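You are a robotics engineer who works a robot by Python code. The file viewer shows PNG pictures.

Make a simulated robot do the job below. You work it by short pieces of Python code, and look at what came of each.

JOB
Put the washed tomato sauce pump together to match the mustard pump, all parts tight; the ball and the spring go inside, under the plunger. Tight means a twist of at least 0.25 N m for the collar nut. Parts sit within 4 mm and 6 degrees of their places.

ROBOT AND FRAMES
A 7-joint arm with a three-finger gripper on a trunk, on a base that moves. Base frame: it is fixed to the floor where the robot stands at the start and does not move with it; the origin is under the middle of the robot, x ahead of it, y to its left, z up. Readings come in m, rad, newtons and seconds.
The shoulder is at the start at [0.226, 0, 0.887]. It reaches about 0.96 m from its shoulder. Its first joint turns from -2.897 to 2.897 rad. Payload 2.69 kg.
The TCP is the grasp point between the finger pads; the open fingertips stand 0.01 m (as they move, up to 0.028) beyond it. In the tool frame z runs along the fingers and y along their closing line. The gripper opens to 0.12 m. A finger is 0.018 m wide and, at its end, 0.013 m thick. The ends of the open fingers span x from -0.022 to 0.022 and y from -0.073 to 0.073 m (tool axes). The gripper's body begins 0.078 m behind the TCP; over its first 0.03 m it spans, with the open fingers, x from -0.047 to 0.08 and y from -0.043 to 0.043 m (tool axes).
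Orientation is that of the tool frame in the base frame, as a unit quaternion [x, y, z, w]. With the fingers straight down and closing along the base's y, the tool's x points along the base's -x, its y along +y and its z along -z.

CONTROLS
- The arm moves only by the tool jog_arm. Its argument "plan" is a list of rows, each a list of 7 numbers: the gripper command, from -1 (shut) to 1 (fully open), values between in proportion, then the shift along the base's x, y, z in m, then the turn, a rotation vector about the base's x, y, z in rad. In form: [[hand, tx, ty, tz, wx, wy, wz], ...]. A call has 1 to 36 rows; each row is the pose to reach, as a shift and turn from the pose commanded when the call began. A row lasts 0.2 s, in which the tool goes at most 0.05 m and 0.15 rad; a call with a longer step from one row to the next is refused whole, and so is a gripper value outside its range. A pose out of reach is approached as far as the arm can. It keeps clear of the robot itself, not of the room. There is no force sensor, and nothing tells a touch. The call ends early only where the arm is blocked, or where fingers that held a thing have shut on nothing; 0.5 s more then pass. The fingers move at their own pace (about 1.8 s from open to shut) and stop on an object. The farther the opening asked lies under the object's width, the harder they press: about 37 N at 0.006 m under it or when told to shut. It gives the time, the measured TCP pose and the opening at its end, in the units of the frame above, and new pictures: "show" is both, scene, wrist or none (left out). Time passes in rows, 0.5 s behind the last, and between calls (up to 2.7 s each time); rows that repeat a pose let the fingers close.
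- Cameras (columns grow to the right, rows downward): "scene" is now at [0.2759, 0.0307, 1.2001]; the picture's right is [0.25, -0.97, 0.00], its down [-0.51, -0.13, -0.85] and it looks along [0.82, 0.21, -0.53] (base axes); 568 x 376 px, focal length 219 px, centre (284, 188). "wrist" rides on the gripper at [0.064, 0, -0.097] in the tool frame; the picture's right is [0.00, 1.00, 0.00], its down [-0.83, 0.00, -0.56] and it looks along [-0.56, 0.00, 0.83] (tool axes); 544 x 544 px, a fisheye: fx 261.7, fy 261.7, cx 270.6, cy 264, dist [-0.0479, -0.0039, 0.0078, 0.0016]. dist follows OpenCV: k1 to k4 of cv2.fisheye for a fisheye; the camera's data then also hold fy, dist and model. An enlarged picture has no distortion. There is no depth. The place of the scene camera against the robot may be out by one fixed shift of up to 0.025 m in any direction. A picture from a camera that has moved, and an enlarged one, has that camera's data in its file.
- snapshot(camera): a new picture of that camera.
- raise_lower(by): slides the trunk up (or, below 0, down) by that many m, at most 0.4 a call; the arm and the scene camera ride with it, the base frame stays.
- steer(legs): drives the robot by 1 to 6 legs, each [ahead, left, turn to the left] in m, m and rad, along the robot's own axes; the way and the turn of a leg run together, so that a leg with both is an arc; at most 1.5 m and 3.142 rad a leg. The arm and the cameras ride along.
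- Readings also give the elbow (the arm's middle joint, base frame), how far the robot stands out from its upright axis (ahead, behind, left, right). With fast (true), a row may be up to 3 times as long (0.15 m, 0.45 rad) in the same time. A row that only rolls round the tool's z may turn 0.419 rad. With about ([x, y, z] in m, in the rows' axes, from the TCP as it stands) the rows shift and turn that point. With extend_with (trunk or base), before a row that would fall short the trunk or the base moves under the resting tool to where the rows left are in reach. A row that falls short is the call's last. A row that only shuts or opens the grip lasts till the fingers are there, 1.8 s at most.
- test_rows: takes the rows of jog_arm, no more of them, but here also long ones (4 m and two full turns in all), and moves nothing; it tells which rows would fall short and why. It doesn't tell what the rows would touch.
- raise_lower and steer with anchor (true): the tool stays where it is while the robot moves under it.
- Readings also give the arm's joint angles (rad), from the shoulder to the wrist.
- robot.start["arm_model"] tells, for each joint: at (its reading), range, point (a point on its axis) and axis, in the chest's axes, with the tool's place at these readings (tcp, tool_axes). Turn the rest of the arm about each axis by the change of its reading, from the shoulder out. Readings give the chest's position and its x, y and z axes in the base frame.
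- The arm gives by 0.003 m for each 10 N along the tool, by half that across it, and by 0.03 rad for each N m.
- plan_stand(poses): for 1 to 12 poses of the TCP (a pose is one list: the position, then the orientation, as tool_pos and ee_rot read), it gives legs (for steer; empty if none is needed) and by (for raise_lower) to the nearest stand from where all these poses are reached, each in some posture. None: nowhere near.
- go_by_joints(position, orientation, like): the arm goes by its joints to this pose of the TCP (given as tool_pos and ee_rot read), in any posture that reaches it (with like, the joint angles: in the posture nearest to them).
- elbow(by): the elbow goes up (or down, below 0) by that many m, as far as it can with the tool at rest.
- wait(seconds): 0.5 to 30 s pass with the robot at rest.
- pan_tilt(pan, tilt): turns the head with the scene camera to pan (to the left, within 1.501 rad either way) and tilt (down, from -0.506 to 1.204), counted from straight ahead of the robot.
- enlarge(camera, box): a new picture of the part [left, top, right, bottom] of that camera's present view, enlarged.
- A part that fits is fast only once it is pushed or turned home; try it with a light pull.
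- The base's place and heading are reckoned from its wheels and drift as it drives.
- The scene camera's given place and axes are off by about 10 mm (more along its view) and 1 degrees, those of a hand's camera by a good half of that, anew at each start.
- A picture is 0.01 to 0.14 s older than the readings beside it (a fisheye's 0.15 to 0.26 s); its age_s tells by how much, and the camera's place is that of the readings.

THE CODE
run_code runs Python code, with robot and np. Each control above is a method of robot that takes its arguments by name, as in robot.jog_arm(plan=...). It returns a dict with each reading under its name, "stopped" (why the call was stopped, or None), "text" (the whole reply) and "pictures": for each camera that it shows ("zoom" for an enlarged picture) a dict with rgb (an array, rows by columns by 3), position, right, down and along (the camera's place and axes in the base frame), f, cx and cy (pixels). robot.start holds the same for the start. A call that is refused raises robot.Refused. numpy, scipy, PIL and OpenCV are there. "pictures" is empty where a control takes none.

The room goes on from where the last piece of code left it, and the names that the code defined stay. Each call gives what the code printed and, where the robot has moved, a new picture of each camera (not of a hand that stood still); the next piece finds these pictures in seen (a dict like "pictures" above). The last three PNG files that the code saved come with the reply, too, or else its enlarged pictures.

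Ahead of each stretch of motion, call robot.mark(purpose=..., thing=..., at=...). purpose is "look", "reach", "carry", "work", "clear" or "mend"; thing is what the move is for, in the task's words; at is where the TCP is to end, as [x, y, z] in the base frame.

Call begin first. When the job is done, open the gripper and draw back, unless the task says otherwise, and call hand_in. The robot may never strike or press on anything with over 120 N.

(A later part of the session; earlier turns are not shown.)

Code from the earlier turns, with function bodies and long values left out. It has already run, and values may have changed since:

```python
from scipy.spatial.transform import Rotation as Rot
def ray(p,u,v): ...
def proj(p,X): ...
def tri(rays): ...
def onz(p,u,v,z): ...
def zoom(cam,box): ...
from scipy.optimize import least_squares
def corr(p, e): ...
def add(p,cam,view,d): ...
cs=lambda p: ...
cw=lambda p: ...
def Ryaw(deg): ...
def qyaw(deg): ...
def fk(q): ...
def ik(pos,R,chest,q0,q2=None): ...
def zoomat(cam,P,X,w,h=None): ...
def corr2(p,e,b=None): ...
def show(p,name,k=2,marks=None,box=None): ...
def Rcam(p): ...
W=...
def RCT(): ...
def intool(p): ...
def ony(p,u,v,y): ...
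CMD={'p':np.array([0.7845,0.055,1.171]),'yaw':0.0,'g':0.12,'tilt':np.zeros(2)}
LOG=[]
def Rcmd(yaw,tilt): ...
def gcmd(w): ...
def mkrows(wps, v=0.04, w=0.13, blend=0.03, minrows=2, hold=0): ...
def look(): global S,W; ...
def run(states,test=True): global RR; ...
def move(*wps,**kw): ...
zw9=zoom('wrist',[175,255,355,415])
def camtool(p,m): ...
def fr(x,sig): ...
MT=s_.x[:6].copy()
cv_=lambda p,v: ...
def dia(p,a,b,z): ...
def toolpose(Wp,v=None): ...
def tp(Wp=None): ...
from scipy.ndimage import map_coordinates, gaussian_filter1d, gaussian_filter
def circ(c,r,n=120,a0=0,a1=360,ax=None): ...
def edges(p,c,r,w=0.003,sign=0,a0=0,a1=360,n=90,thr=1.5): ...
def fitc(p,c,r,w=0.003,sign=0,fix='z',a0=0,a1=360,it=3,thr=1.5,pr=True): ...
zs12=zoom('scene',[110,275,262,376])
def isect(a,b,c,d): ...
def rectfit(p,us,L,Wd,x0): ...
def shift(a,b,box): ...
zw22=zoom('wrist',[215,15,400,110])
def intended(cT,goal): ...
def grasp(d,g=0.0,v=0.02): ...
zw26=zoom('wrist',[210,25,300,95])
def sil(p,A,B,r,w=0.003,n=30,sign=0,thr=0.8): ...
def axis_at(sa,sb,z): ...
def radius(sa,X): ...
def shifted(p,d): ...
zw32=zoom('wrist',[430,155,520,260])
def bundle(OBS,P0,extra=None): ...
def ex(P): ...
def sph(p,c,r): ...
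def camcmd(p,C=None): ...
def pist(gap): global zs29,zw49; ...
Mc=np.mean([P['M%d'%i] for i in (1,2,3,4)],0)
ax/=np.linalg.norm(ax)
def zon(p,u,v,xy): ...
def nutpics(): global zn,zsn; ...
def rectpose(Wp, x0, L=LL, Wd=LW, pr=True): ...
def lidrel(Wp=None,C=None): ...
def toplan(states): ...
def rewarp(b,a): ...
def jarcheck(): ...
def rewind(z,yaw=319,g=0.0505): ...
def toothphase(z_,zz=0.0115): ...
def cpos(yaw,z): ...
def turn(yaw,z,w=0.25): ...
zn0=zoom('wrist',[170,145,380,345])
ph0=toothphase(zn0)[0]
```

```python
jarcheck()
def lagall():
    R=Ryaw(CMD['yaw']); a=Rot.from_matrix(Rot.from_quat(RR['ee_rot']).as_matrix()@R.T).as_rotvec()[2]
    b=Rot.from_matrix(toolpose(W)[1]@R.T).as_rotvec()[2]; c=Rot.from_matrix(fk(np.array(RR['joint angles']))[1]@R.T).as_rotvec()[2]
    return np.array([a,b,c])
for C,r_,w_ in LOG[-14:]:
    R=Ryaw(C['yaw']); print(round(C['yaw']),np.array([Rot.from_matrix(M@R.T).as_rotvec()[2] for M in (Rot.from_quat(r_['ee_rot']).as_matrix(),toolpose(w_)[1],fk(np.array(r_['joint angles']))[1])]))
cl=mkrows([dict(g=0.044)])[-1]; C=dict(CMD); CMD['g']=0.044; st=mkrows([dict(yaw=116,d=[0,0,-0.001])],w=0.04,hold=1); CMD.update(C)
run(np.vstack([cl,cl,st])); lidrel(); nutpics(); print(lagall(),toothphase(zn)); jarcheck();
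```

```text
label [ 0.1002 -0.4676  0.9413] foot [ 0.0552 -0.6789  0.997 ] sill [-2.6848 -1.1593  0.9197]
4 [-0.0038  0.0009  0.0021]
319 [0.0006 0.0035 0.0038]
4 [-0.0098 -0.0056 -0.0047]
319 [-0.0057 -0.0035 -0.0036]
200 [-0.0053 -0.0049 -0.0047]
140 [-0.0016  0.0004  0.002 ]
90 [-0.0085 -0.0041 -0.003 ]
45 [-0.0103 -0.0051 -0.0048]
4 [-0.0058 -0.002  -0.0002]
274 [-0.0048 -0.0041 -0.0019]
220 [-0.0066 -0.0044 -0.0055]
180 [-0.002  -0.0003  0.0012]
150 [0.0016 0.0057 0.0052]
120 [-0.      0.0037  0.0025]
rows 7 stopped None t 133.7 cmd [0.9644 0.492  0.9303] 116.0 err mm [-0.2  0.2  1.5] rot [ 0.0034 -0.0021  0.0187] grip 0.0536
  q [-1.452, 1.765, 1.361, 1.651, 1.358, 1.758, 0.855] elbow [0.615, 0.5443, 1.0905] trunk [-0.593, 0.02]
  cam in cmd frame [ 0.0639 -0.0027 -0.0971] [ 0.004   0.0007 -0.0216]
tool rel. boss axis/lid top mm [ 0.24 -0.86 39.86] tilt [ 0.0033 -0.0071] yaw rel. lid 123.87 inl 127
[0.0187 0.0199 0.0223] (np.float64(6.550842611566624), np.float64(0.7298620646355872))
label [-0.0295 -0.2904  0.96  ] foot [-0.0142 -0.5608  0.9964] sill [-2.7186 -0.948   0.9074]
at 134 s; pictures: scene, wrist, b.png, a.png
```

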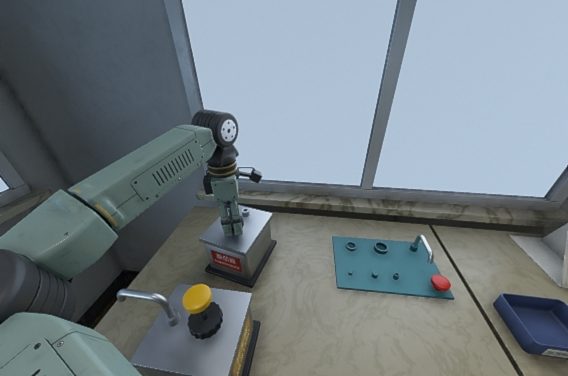

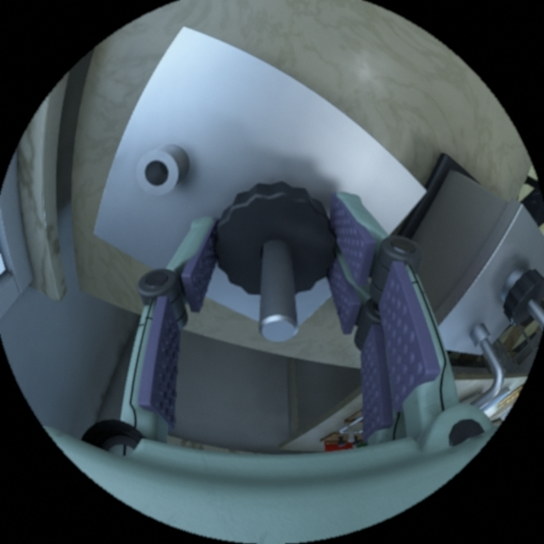

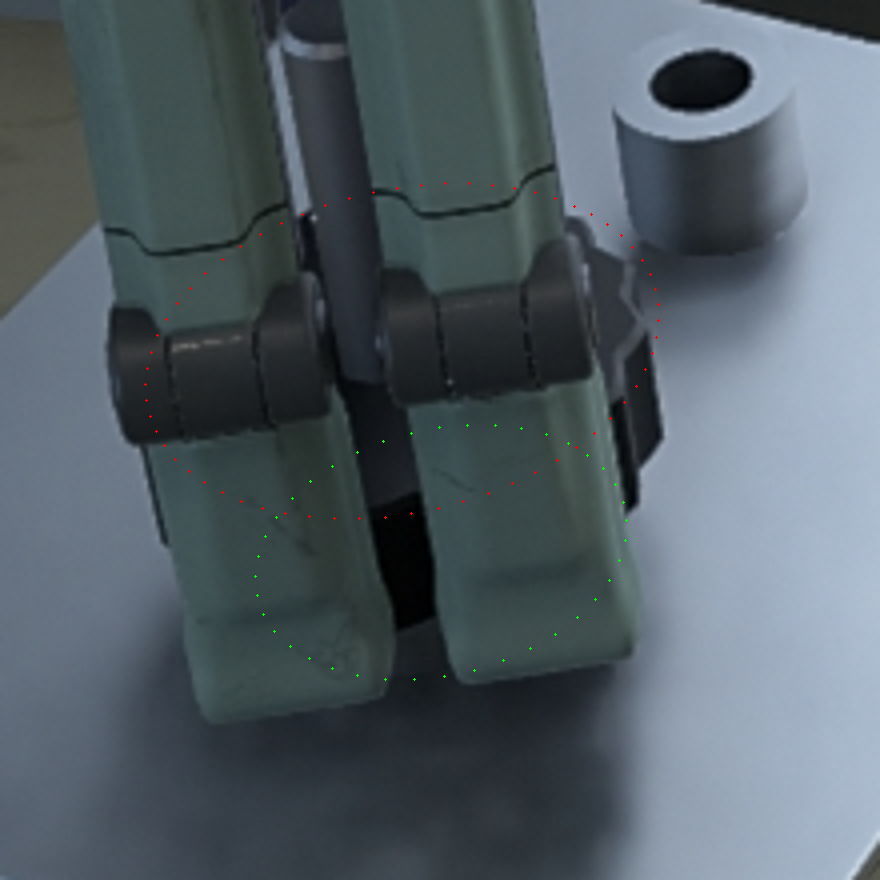

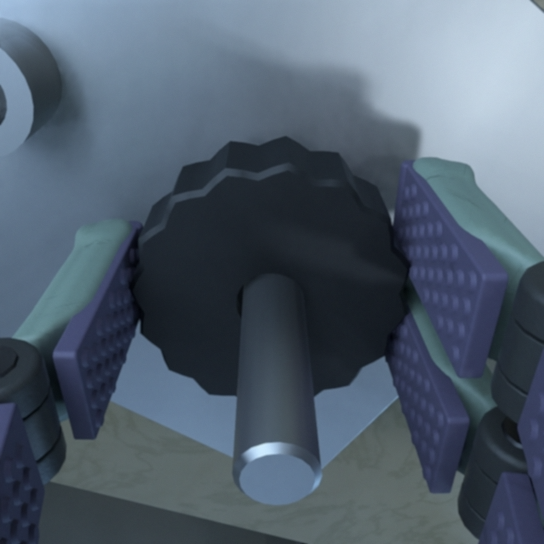

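```python
zs34=zoom('scene',[385,228,480,298])
show(zs34,'a.png',2); show(zw9,'b.png',3,box=(0,150,220,370)); show(zw26,'c.png',1.5)
```

```text
at 134 s; pictures: a.png, b.png, c.png
```

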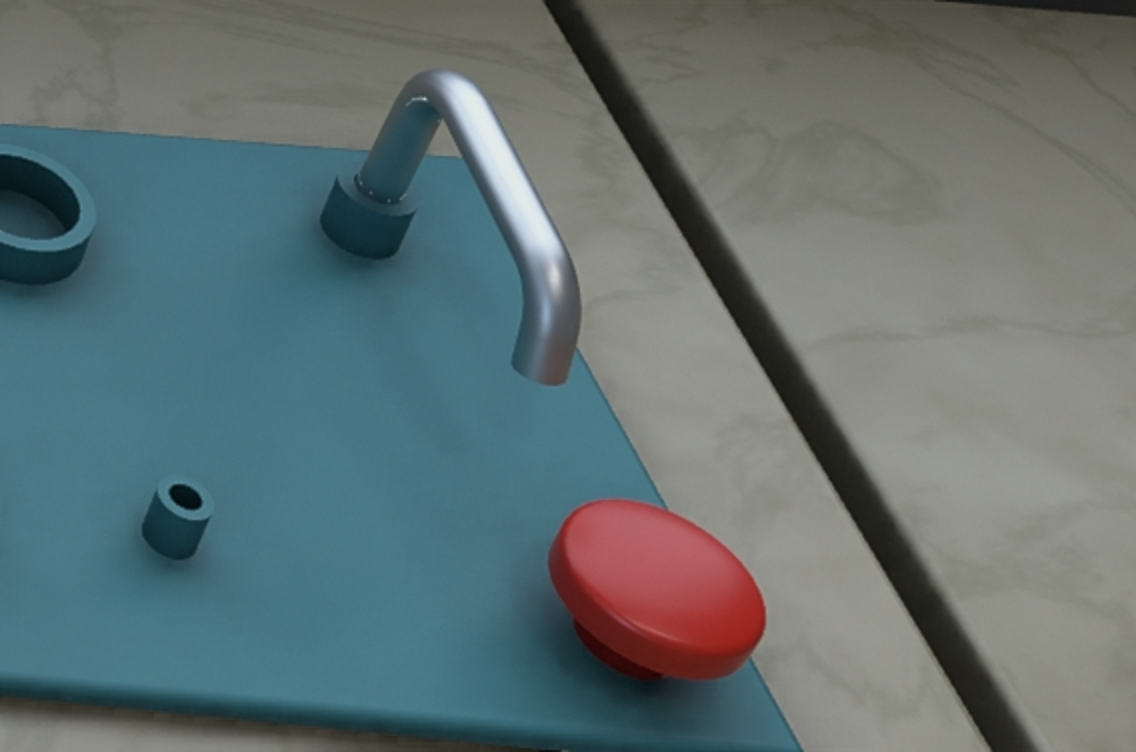

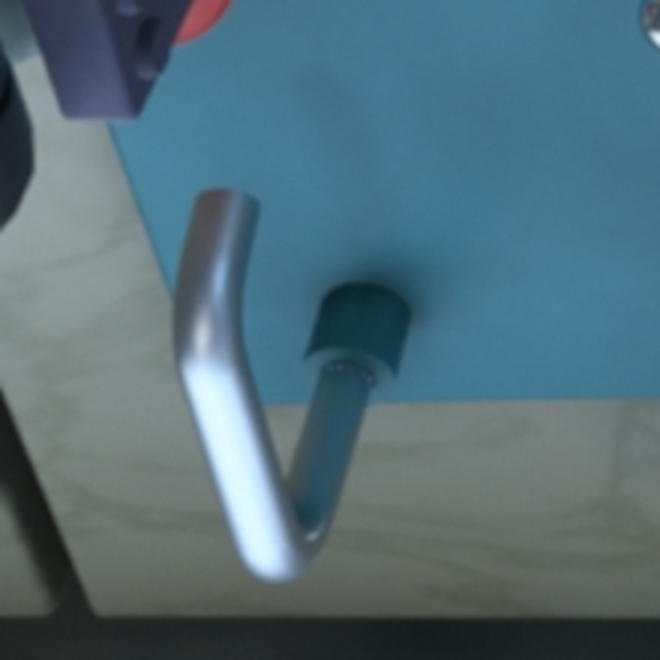

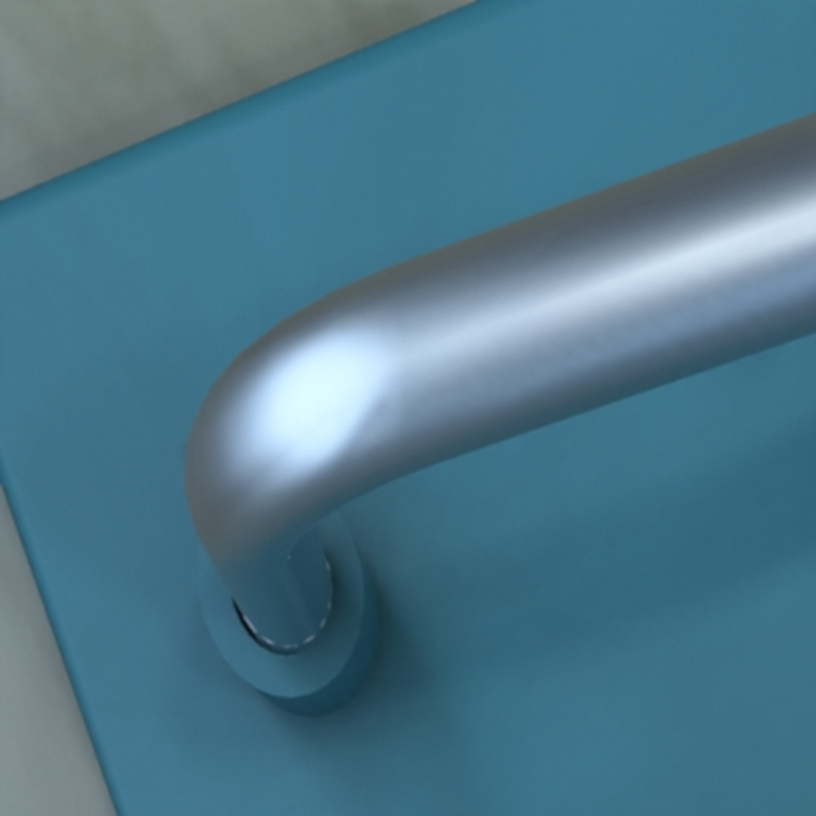

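```python
def spoutline(x,n=25):
    # x: bx,by,z1(corner height),phi,L,drop,tipdrop,R1,R2
    bx,by,z1,phi,L,dr,td,R1,R2=x[:9]; K=np.array([[0,-0.075],[0,0],[L,-dr],[L,-dr-td]]); pts=[K[0]]; out=[]
    for i,R in((1,R1),(2,R2)):
        a=K[i-1]-K[i];a/=np.linalg.norm(a);b=K[i+1]-K[i];b/=np.linalg.norm(b); A=K[i]+a*R;B=K[i]+b*R
        out+=list(np.linspace(pts[-1],A,n*3)); t=np.linspace(0,1,n*2)[:,None]; w=np.sqrt((1-a@b)/2); out+=list(((1-t)**2*A+2*w*t*(1-t)*K[i]+t**2*B)/((1-t)**2+2*w*t*(1-t)+t**2)); pts.append(B)
    out=np.array(out+list(np.linspace(pts[-1],K[3],n))); return np.c_[bx+out[:,0]*np.cos(phi),by+out[:,0]*np.sin(phi),z1+out[:,1]]
def tubres(C,rays,r=0.0058): return np.array([np.linalg.norm(np.cross(C-o,d),axis=1).min()-r for o,d in rays])*1000
SR=[ray(cs(zs34),u/2,v/2) for u,v in [(358,175),(380,132),(403,89),(420,73),(441,69),(465,77),(485,97),(520,162),(555,228),(574,268),(581,310),(577,345),(512,362),(522,318),(521,280),(505,238),(470,172),(424,155),(403,196)]]
SR+=[ray(cv_(zw26,'w11'),u/1.5,v/1.5) for u,v in [(816,114),(600,192),(400,264),(300,306),(230,365),(187,440),(187,510),(215,570),(816,332),(600,408),(400,478),(330,514)]]
SR+=[ray(cv_(zw9,'w4'),u/3,150+v/3) for u,v in [(194,205),(180,270),(174,325),(181,380),(210,470),(238,555),(272,583),(310,565),(340,500),(368,400),(260,210),(243,300),(250,370),(305,430),(321,375)]]
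SR+=[ray(cv_(zw22,'w10'),u/2,v/2) for u,v in [(150,437),(230,410),(305,389),(333,410),(328,440),(150,494),(230,470),(52,510),(75,470)]]
x0=np.array([1.135,-0.018,0.84,np.radians(188),0.095,0.01,0.025,0.018,0.012])
s_=least_squares(lambda x:np.r_[tubres(spoutline(x),SR),(x[6]-0.025)*100],x0,x_scale=0.001,loss='soft_l1',f_scale=0.5); SP=s_.x; print(SP,np.degrees(SP[3]),np.abs(s_.fun).mean())
print('cup top',tri([ray(cs(zs34),188.5,92),ray(cv_(zw26,'w11'),284/1.5,600/1.5),ray(cv_(zw9,'w4'),349/3,150+384/3)]))
MR=[ray(cv_(zs12,'s7'),u/2,v/2) for u,v in [(56,155),(70,120),(115,104),(220,118),(340,135),(400,160),(440,200),(485,280),(425,305),(385,240),(345,200),(240,181),(135,166)]]
MR+=[ray(cv_(zw32,'w12'),u,v) for u,v in [(200,209),(270,219),(305,233),(322,270),(312,310),(280,368),(250,422),(215,440),(225,385),(262,310),(255,256),(190,241)]]
s_=least_squares(lambda x:tubres(spoutline(np.r_[x,SP[4:]]),MR),[0.7235,0.493,0.97,np.radians(97)],x_scale=0.001,loss='soft_l1',f_scale=0.5); print(s_.x,np.degrees(s_.x[3]),np.abs(s_.fun).mean(),Mc+0.045*ax); MSP=s_.x
show(zw22,'a.png',3,[(proj(cv_(zw22,'w10'),spoutline(SP)),'red')],box=(0,80,270,320))
k1=fitc(cs(zs34),[1.0147,-0.0466,0.791],0.0215,0.003,0,fix='zr',a0=-90,a1=30)
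show(zs34,'b.png',3,[(proj(cs(zs34),circ([1.0147,-0.0466,z],0.0215,50)),c) for z,c in ((0.791,'yellow'),(0.781,'lime'))],box=(250,220,420,360))
```

```text
[ 1.1376 -0.0122  0.8374  3.3031  0.0813  0.0065  0.025   0.0212  0.0197] 189.2540434561706 0.26655806584392533
cup top (array([ 1.1391, -0.0112,  0.7864]), [np.float64(0.00039420521461022587), np.float64(0.0004392277291827012), np.float64(0.0006578494079449159)])
[0.7234 0.4937 0.9651 1.6902] 96.84208757774918 0.6523754212122186 [0.7234 0.493  0.8903]
circle [ 1.0157 -0.0465  0.791 ] dia 43.00 n 90 mad 0.127
at 134 s; pictures: a.png, b.png
```

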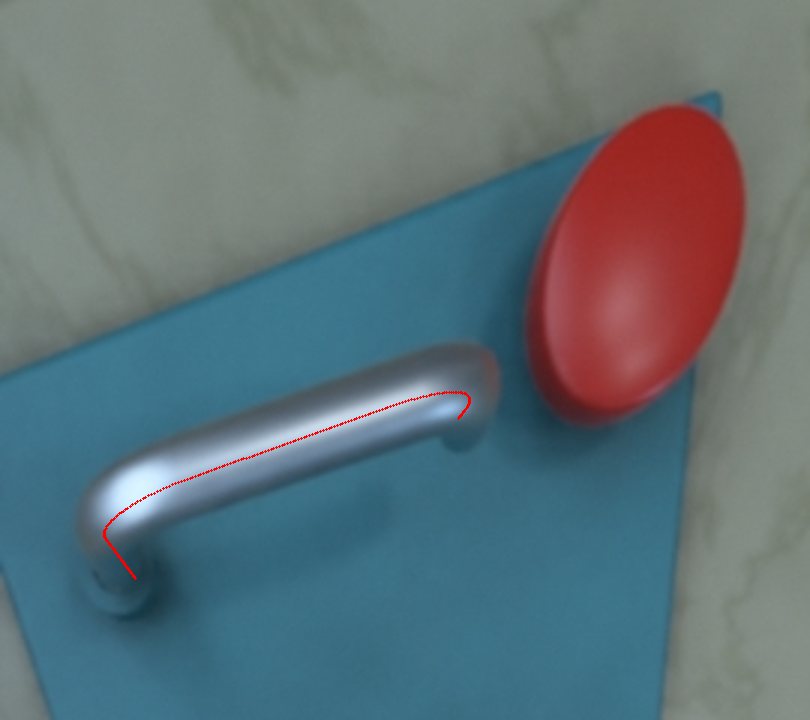

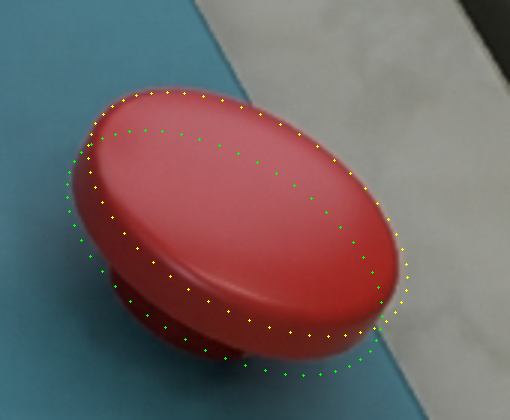

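```python
ch=np.array(RR['chest position'])
for y,q7 in ((-6.5,2.9),(353.5,-2.9)):
    for q2 in (1.7,1.9,2.15):
        q,e=ik(np.array([1.038,0.485,0.985]),Ryaw(y),ch,np.r_[RR['joint angles'][:6],q7],q2); print(y,q2,q.round(2),round(e,2))
robot.mark(purpose='clear',thing='collar nut',at=[0.9644,0.492,1.01])
st=mkrows([dict(yaw=117.2,d=[0,0,0.0015])],minrows=1); op=st[-1].copy(); op[6]=0.062
run(np.vstack([st,op,op])); xL=lidrel(); W19=W; C19=dict(CMD)
zw57=zoom('wrist',[170,160,380,360]); t_=camtool(zw57,MT)
cR,_,_=fitc(t_,[-0.001,0.001,-0.032],0.006,0.002,0,fix='r',a0=60,a1=300)
show(zw57,'a.png',1.5,[(proj(t_,circ(cR,0.006,30)),'red')])
robot.mark(purpose='reach',thing='knob',at=[1.015,-0.0465,0.8065])
move(dict(d=[0,0,0.08],v=0.03),dict(p=[0.975,0.36,1.01],yaw=140,g=0.056),dict(p=[1.011,-0.02,0.91],yaw=188.5),dict(p=[1.0145,-0.0465,0.885]),dict(p=[1.0145,-0.0465,0.825],v=0.025),hold=1,w=0.145); tp()
W20=W; C20=dict(CMD); zw58=zoom('wrist',[195,150,355,310]); t_=camtool(zw58,MT); zw59=zoom('wrist',[150,0,330,190])
show(zw58,'b.png',1.5,[(proj(t_,circ([-0.0008,0.0003,z],0.021,50)),c) for z,c in ((0.0335,'yellow'),(0.042,'lime'))])
zs35=zoom('scene',[385,235,480,305]); show(zs35,'c.png',1.5)
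```

```text
-6.5 1.7 [-1.17  1.67  1.14  1.37  1.57  2.01  3.  ] 12.66
-6.5 1.9 [-1.17  1.67  1.14  1.37  1.57  2.01  3.  ] 12.66
-6.5 2.15 [-1.17  1.67  1.14  1.37  1.57  2.01  3.  ] 12.66
353.5 1.7 [-1.19  2.16  1.82  1.28  0.92  1.55 -3.  ] 12.4
353.5 1.9 [-1.19  2.16  1.82  1.28  0.92  1.55 -3.  ] 12.4
353.5 2.15 [-1.19  2.16  1.82  1.28  0.92  1.55 -3.  ] 12.4
rows 3 stopped None t 134.6 cmd [0.9644 0.492  0.9318] 117.2 err mm [-0.8  0.1  0.1] rot [ 0.0017 -0.001  -0.005 ] grip 0.0619
  q [-1.454, 1.765, 1.36, 1.656, 1.358, 1.758, 0.855] elbow [0.6132, 0.5466, 1.0924] trunk [-0.593, 0.02]
  cam in cmd frame [ 0.0636  0.0004 -0.096 ] [ 0.0022  0.0036 -0.0002]
tool rel. boss axis/lid top mm [-0.72 -1.15 39.78] tilt [ 0.0023 -0.0077] yaw rel. lid 123.33 inl 131
circle [-0.0084  0.0003 -0.0278] dia 12.00 n 90 mad 0.088
rows 22 stopped None t 139.3 cmd [ 1.0145 -0.0465  0.825 ] 188.5 err mm [-0.6 -1.2  1.1] rot [ 0.      0.     -0.0022] grip 0.0575
  q [-0.356, 1.815, 1.684, 1.66, 1.335, 1.44, -1.424] elbow [0.878, 0.287, 1.0991] trunk [-0.593, 0.02]
  cam in cmd frame [ 0.0633 -0.0009 -0.0968] [ 0.0011 -0.0001 -0.0033]
tool(cam) [ 1.0129 -0.0453  0.8264] -cmd mm [-1.6  1.2  1.4] rot [-0.0002  0.0048  0.0015]
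at 139 s; pictures: scene, wrist, a.png, b.png, c.png
```

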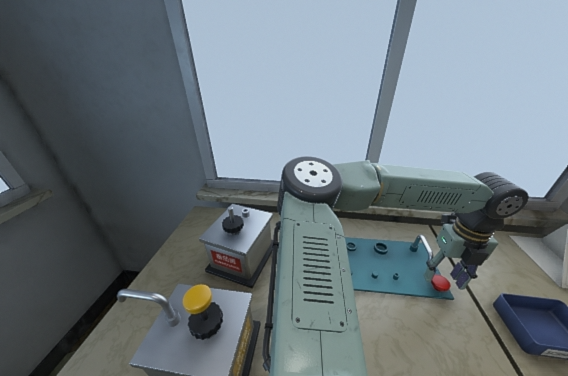

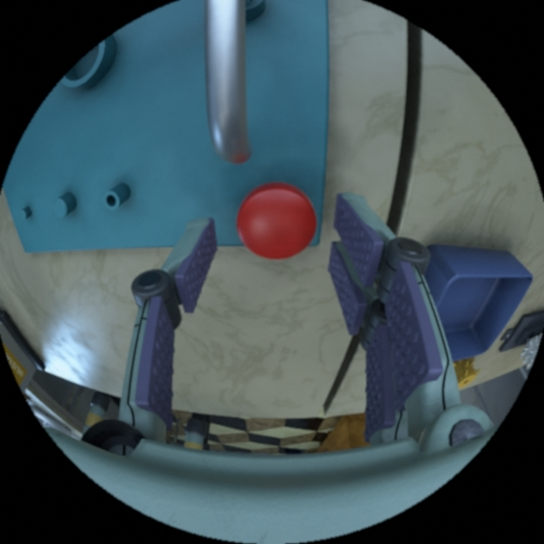

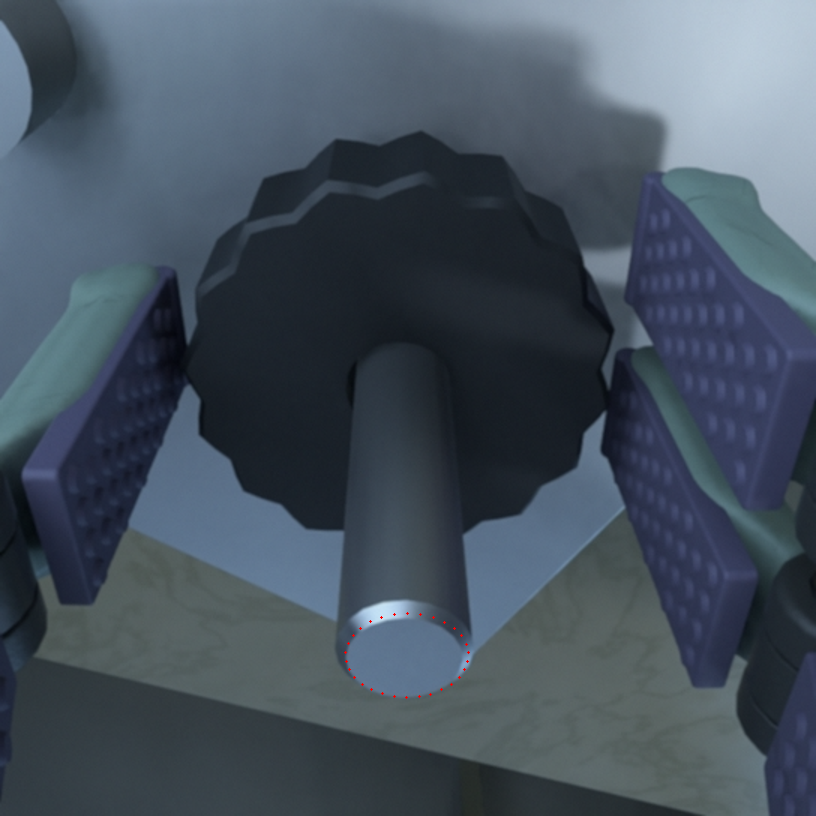

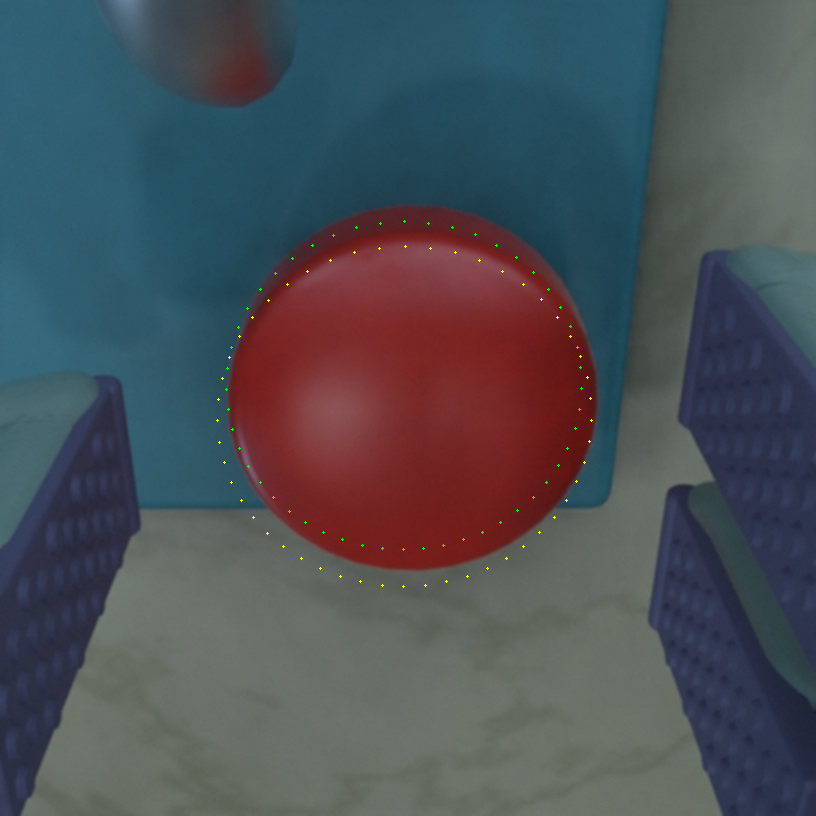

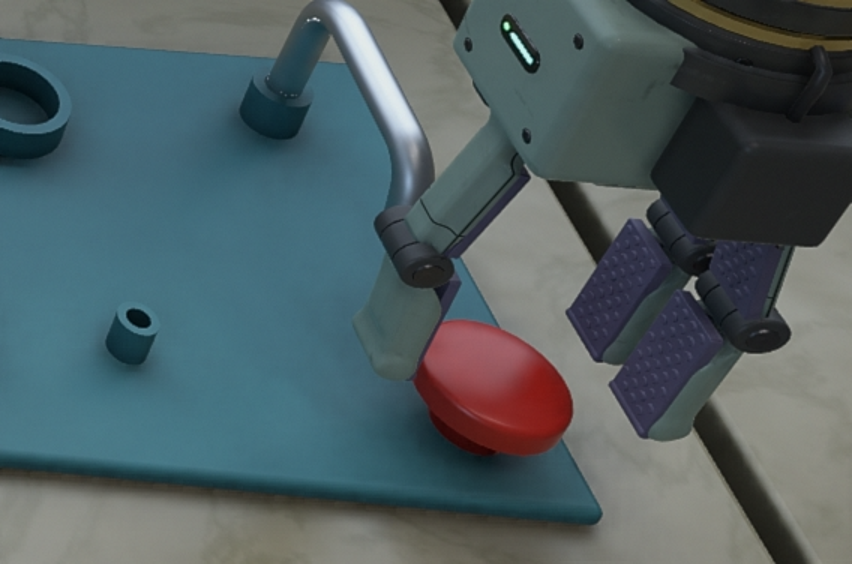

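```python
t7=camtool(zw57,MT); cR,_,_=fitc(t7,onz(t7,270,432,-0.032),0.006,0.0006,0,fix='z',a0=-100,a1=100); cH,_,_=fitc(t7,[-0.0012,0,0.009],0.0067,0.0008,0,fix='zr',a0=-110,a1=-40,thr=0.3)
zs36=zoom('scene',[186,183,281,246]); show(zs36,'c.png',2)
d=intended([0.0008,0.0012,0.0335],[-0.0008,0.0003,0.0145]); print(d)
r=grasp(d,0.03)
zw60=zoom('wrist',[195,160,355,320]); t_=camtool(zw60,MT); show(zw60,'a.png',1.5,[(proj(t_,circ([-0.0008,0.0003,z],0.021,50)),c) for z,c in ((0.0145,'yellow'),(0.023,'lime'))])
if 0.037<r['grip_width']<0.045:
    robot.mark(purpose='carry',thing='knob',at=[0.965,0.492,0.995])
    move(dict(d=[0,0,0.02],v=0.015),dict(d=[-0.004,0,0.075]),dict(p=[0.99,0.18,1.0],yaw=140),dict(p=[0.965,0.492,1.035],yaw=84.7),dict(p=[0.965,0.492,1.012],v=0.012),hold=2,w=0.145); tp()
    zs37=zoom('scene',[186,175,281,238]); show(zs37,'b.png',2)
```

```text
circle [-0.0027 -0.0001 -0.032 ] dia 12.53 n 89 mad 0.017
circle [-0.0004  0.0004  0.009 ] dia 13.40 n 90 mad 0.048
[ 0.0017 -0.0007 -0.019 ]
rows 4 stopped None t 141.1 cmd [ 1.0162 -0.0472  0.806 ] 188.5 err mm [0.9 0.8 0.6] rot [-0.002  -0.0001 -0.0022] grip 0.0411
  q [-0.349, 1.791, 1.712, 1.656, 1.361, 1.414, -1.426] elbow [0.8801, 0.284, 1.091] trunk [-0.593, 0.02]
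  cam in cmd frame [ 0.0639  0.0002 -0.0963] [-0.0017  0.0017 -0.0022]
rows 23 stopped None t 145.8 cmd [0.965 0.492 1.012] 84.7 err mm [ 0.3 -2.3  2. ] rot [-0.0015 -0.0013 -0.0051] grip 0.0411
  q [-1.428, 1.918, 1.316, 1.531, 1.222, 1.824, 1.471] elbow [0.6213, 0.5265, 1.1487] trunk [-0.593, 0.02]
  cam in cmd frame [ 0.0633 -0.     -0.0964] [-0.0021  0.0025  0.0003]
tool(cam) [0.9655 0.4932 1.0128] -cmd mm [0.5 1.2 0.8] rot [ 0.0025  0.0024 -0.0021]
at 146 s; pictures: scene, wrist, c.png, a.png, b.png
```

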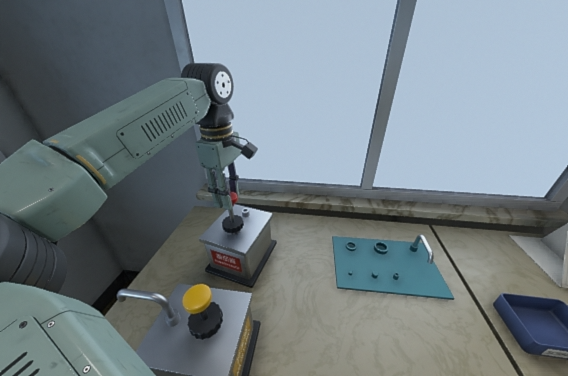

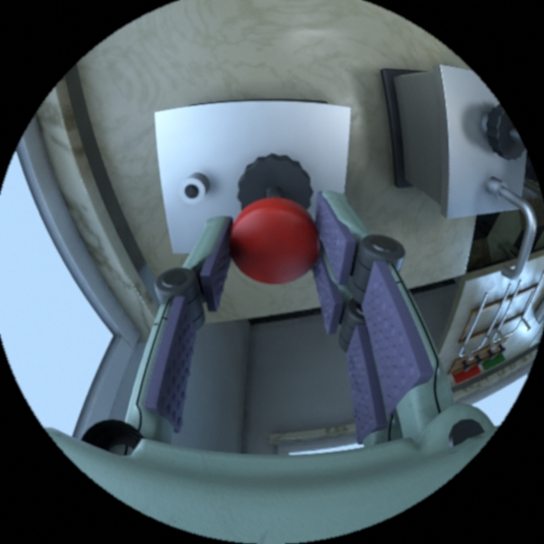

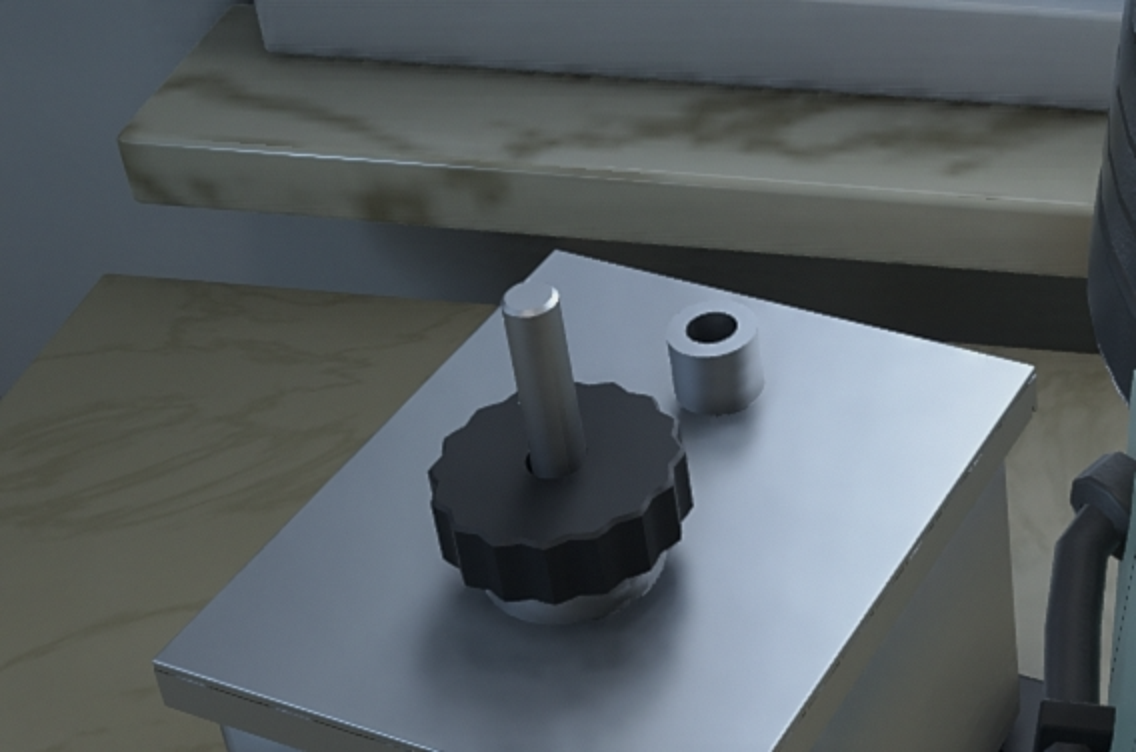

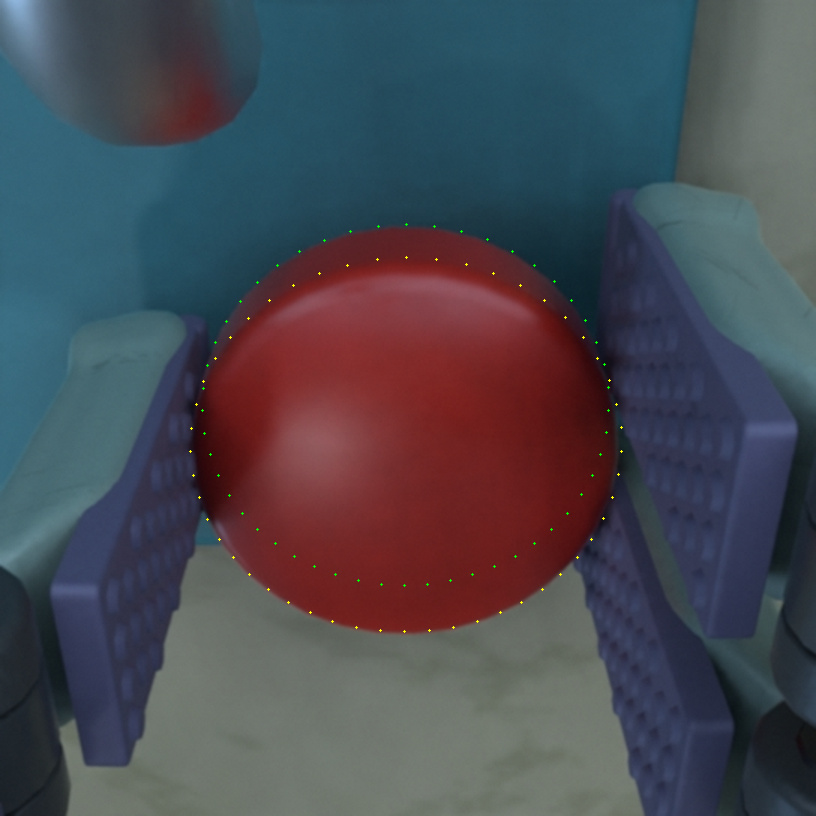

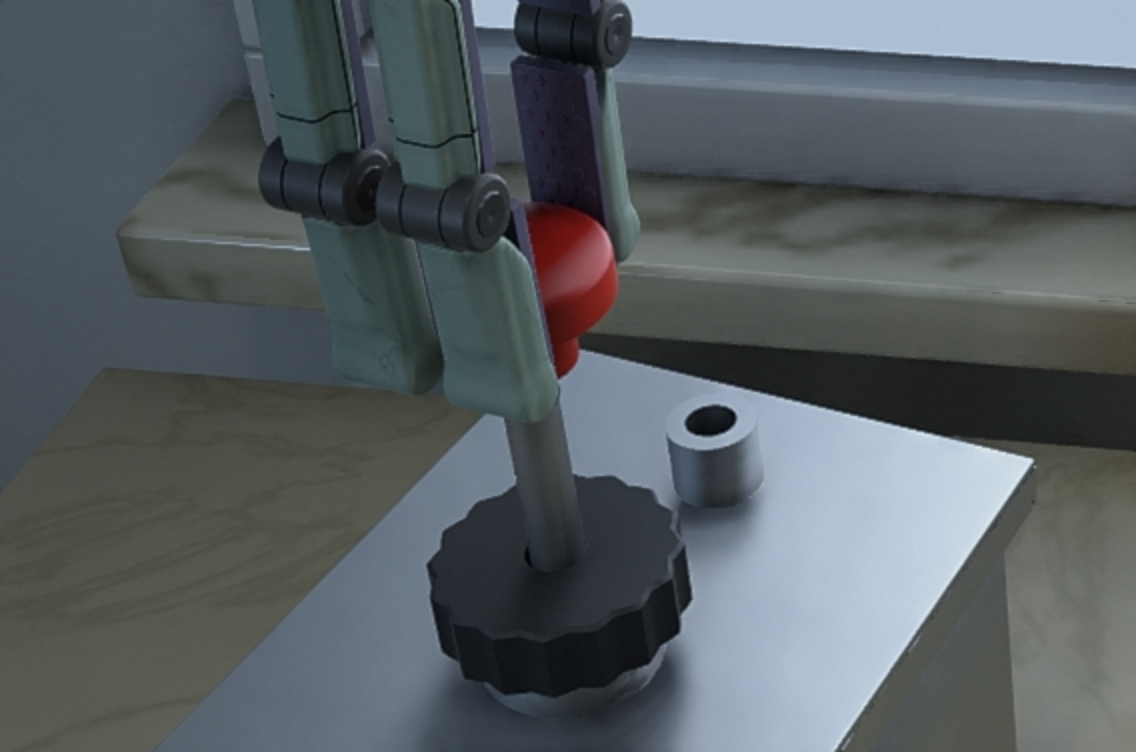

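```python
def knobchk():
    global zw61,zs37
    zw61=zoom('wrist',[215,140,335,290]); t_=camtool(zw61,MT); zn_=CMD['p'][2]-0.923
    cK,_,_=fitc(t_,[-0.001,0.0003,0.023],0.0208,0.001,0,fix='zr',a0=-55,a1=55)
    cK2,_,_=fitc(t_,[-0.001,0.0003,0.0145],0.0208,0.001,0,fix='zr',a0=125,a1=235)
    x=lidrel(); R=Rot.from_rotvec(x[3:]).as_matrix()@Ryaw(CMD['yaw']+5.3); print('axis at rod top in tool',R.T@(np.array([0,0,0.0725])-x[:3]),'at nut',R.T@(np.array([0,0,0.0305])-x[:3]))
    zs37=zoom('scene',[186,175,281,238]); b=cs(zs37); X0=np.array([0.9632,0.4912,0])
    sb=sil(b,X0+[0,0,0.926],X0+[0,0,0.955],0.006,0.002); print(sb['n'],sb['N'])
    zk=CMD['p'][2]-0.0145; kS,_,_=fitc(b,X0+[0,0,zk-0.0085],0.0208,0.002,0,fix='zr',a0=-100,a1=-55); print('scene lateral knob-rod mm',1000*sb['N']@(kS-sb['o']))
    Xa=X0+[0,0,zk]; Xa=Xa-sb['N']*(sb['N']@(Xa-sb['o']))
    show(zs37,'b.png',5,[(proj(b,circ(Xa,0.0208,50)),'yellow'),(proj(b,circ(Xa-[0,0,0.0085],0.0208,50)),'lime'),(sb['U'],'red')],box=(200,90,340,290))
    g=dict(zw61); g['rgb']=np.clip(zw61['rgb']*2.0,0,255).astype(np.uint8)
    show(g,'a.png',2,[(proj(t_,circ([-0.001,0.0003,zn_],r_,50)),'yellow') for r_ in (0.0067,0.0275)])
knobchk()
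```

```text
circle [-0.0008  0.0001  0.023 ] dia 41.60 n 90 mad 0.022
circle [-0.0011  0.0002  0.0145] dia 41.60 n 90 mad 0.033
tool rel. boss axis/lid top mm [ -4.81  -0.28 118.7 ] tilt [-0.0091 -0.0376] yaw rel. lid 90.63 inl 125
axis at rod top in tool [-0.0007 -0.0031  0.0463] at nut [-0.0011 -0.0015  0.0883]
[28, 28] [-0.5569  0.8304 -0.0161]
circle [0.9657 0.4931 0.989 ] dia 41.60 n 90 mad 0.017
scene lateral knob-rod mm -1.5800862796604258
at 146 s; pictures: b.png, a.png
```

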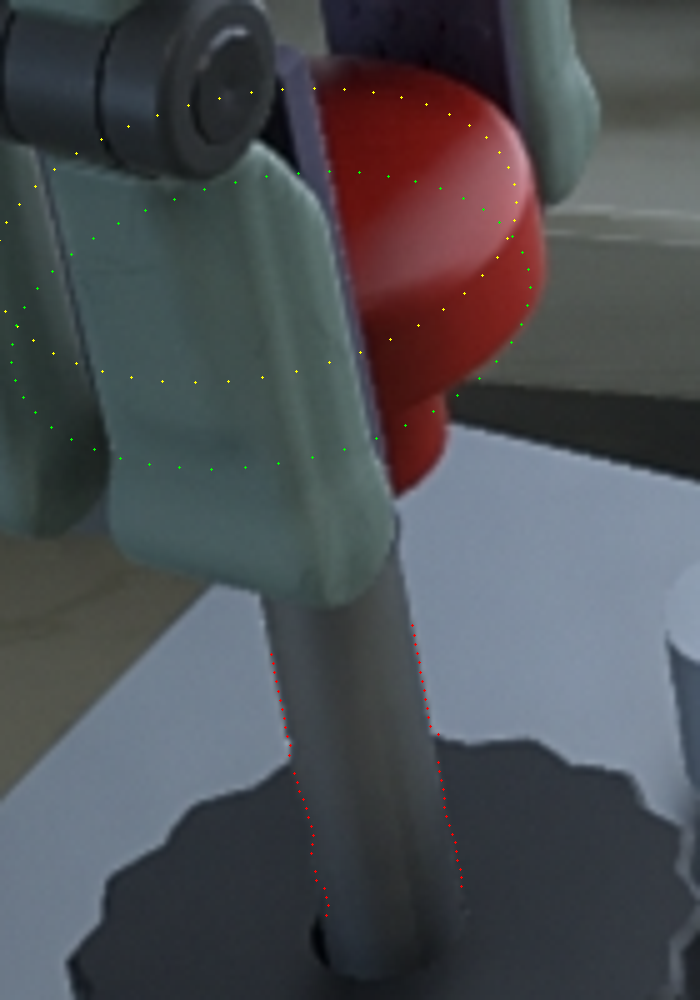

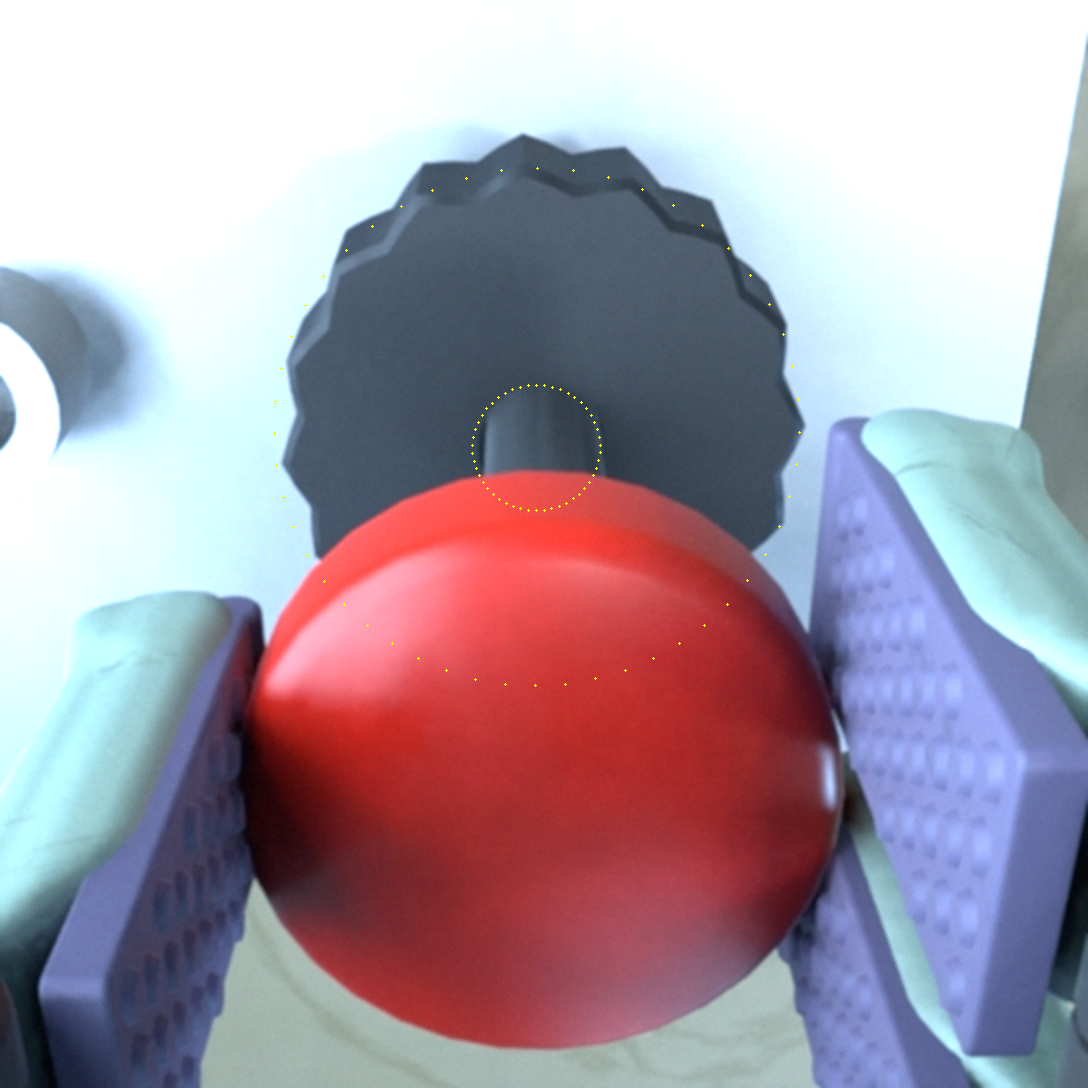

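```python
r=move(dict(d=[-0.0005,0.0003,-0.002],v=0.003),dict(d=[0,0,-0.009],v=0.005),hold=1); tp(); knobchk()
```

```text
rows 5 stopped None t 146.9 cmd [0.9645 0.4923 1.001 ] 84.7 err mm [ 1.  -0.8 -0.9] rot [-0.0015 -0.0013 -0.0051] grip 0.0411
  q [-1.433, 1.899, 1.328, 1.552, 1.237, 1.806, 1.466] elbow [0.6162, 0.5272, 1.1437] trunk [-0.593, 0.02]
  cam in cmd frame [ 0.0643 -0.0001 -0.0952] [-0.0002  0.003  -0.0018]
tool(cam) [0.9651 0.4924 1.0006] -cmd mm [ 0.6  0.1 -0.4] rot [ 0.0018  0.0006 -0.    ]
circle [-0.0008  0.0001  0.023 ] dia 41.60 n 90 mad 0.020
circle [-0.0011  0.0002  0.0145] dia 41.60 n 90 mad 0.034
tool rel. boss axis/lid top mm [ -4.49  -0.37 107.28] tilt [-0.0049 -0.0397] yaw rel. lid 90.73 inl 116
axis at rod top in tool [-0.0005 -0.0031  0.0349] at nut [-0.0007 -0.0014  0.0769]
[22, 28] [-0.5664  0.8235 -0.0313]
circle [0.9639 0.4923 0.978 ] dia 41.60 n 90 mad 0.058
scene lateral knob-rod mm -1.501456099984337
at 147 s; pictures: scene, wrist, b.png, a.png
```

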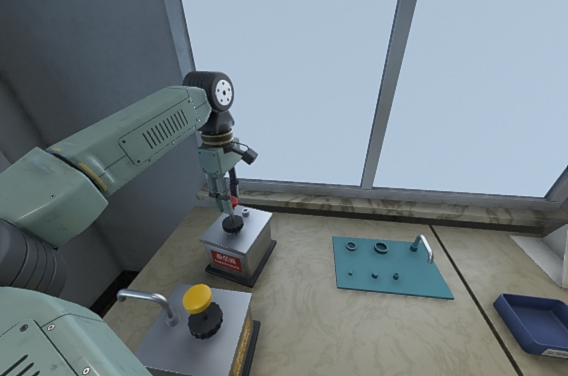

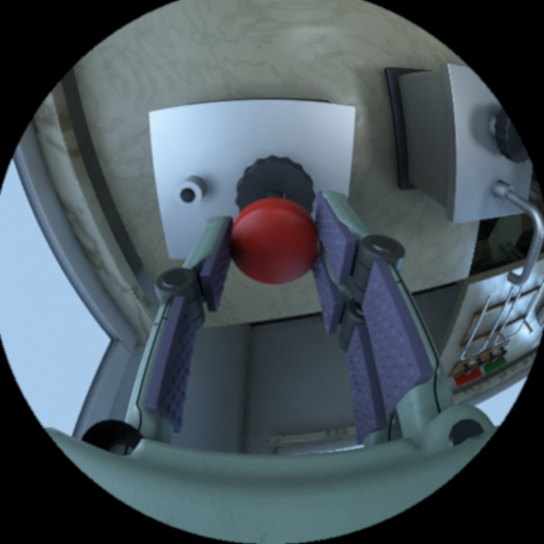

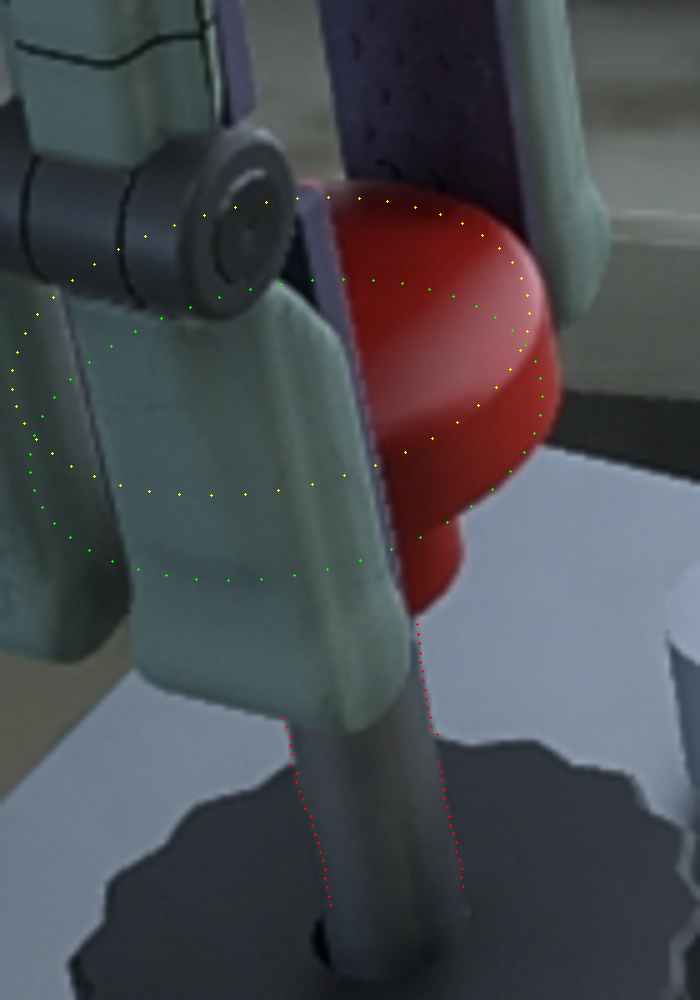

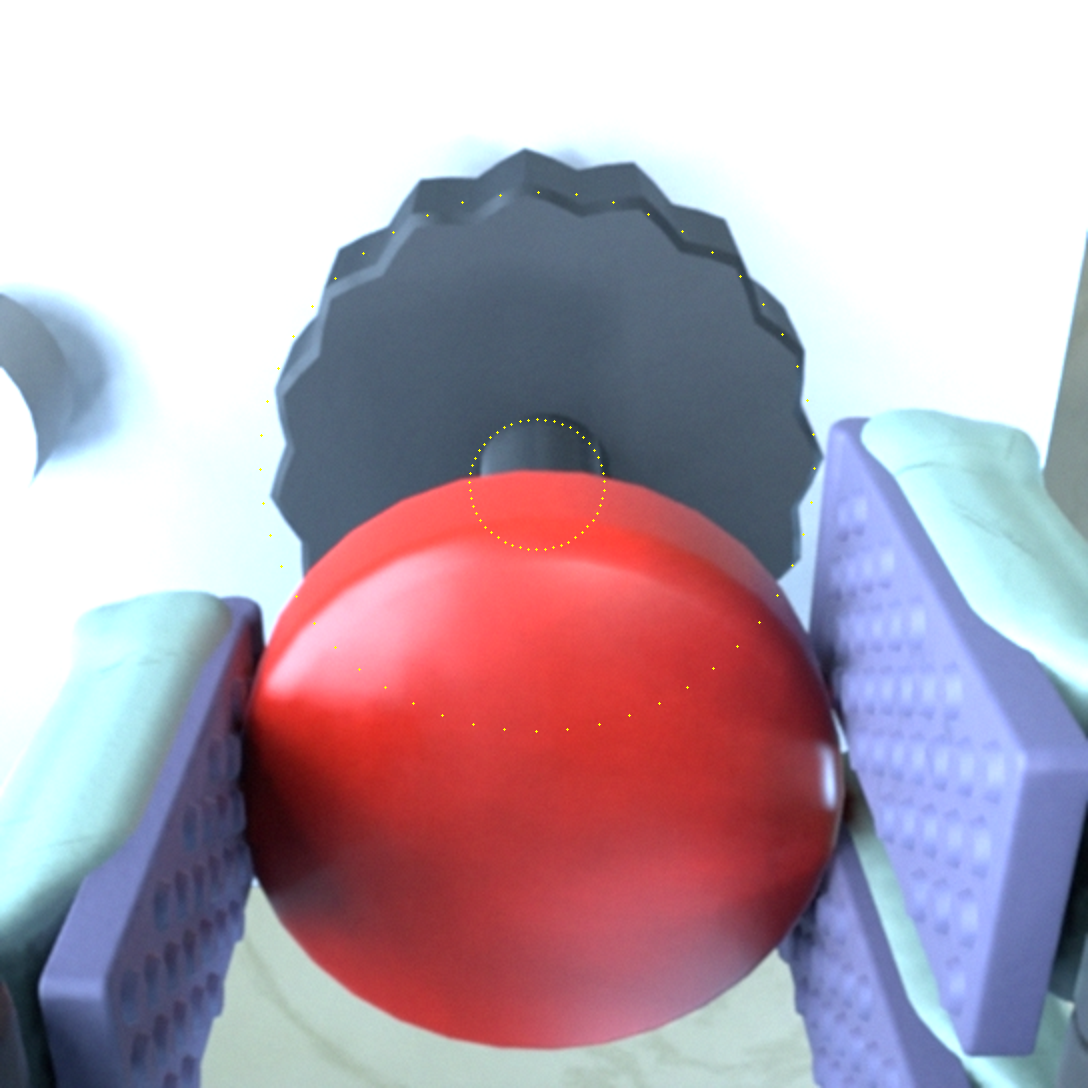

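```python
robot.mark(purpose='work',thing='knob',at=[0.9637,0.4923,0.994])
r=move(dict(p=[0.9638,0.4923,0.996],v=0.004),dict(p=[0.9638,0.4923,0.986],v=0.004),hold=1); tp(); knobchk()
```

```text
rows 7 stopped None t 148.4 cmd [0.9638 0.4923 0.986 ] 84.7 err mm [-0.3 -1.5  9.2] rot [-0.0003 -0.0056 -0.0051] grip 0.0411
  q [-1.443, 1.888, 1.332, 1.571, 1.244, 1.794, 1.461] elbow [0.6159, 0.5282, 1.1392] trunk [-0.593, 0.02]
  cam in cmd frame [ 0.0643  0.0004 -0.1039] [ 0.0052  0.0021 -0.0016]
tool(cam) [0.9644 0.4924 0.9943] -cmd mm [0.6 0.1 8.3] rot [ 0.0022 -0.0048 -0.0002]
circle [-0.0008  0.0001  0.023 ] dia 41.60 n 90 mad 0.020
circle [-0.0011  0.0002  0.0145] dia 41.60 n 90 mad 0.032
tool rel. boss axis/lid top mm [  8.52   0.08 103.62] tilt [-0.0134  0.0649] yaw rel. lid 90.40 inl 124
axis at rod top in tool [-0.0004  0.0065  0.0316] at nut [-0.0009  0.0038  0.0735]
[20, 23] [-0.5224  0.852   0.0346]
Traceback (most recent call last):
  File "code85", line 3, in <module>
    r=move(dict(p=[0.9638,0.4923,0.996],v=0.004),dict(p=[0.9638,0.4923,0.986],v=0.004),hold=1); tp(); knobchk()
                                                                                                      ~~~~~~~^^
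  File "code83", line 10, in knobchk
    zk=CMD['p'][2]-0.0145; kS,_,_=fitc(b,X0+[0,0,zk-0.0085],0.0208,0.002,0,fix='zr',a0=-100,a1=-55); print('scene lateral knob-rod mm',1000*sb['N']@(kS-sb['o']))
                                  ~~~~^^^^^^^^^^^^^^^^^^^^^^^^^^^^^^^^^^^^^^^^^^^^^^^^^^^^^^^^^^^^^
  File "code26", line 24, in fitc
    U=edges(p,c,r,w*[1,0.6,0.35,0.35][k],sign,a0,a1,thr=thr); RS=[ray(p,*u) for u in U]; o=RS[0][0]; D=np.array([a[1] for a in RS])
                                                                                           ~~^^^
IndexError: list index out of range
at 148 s; pictures: scene, wrist, 508_zoom.png, 509_zoom.png
```

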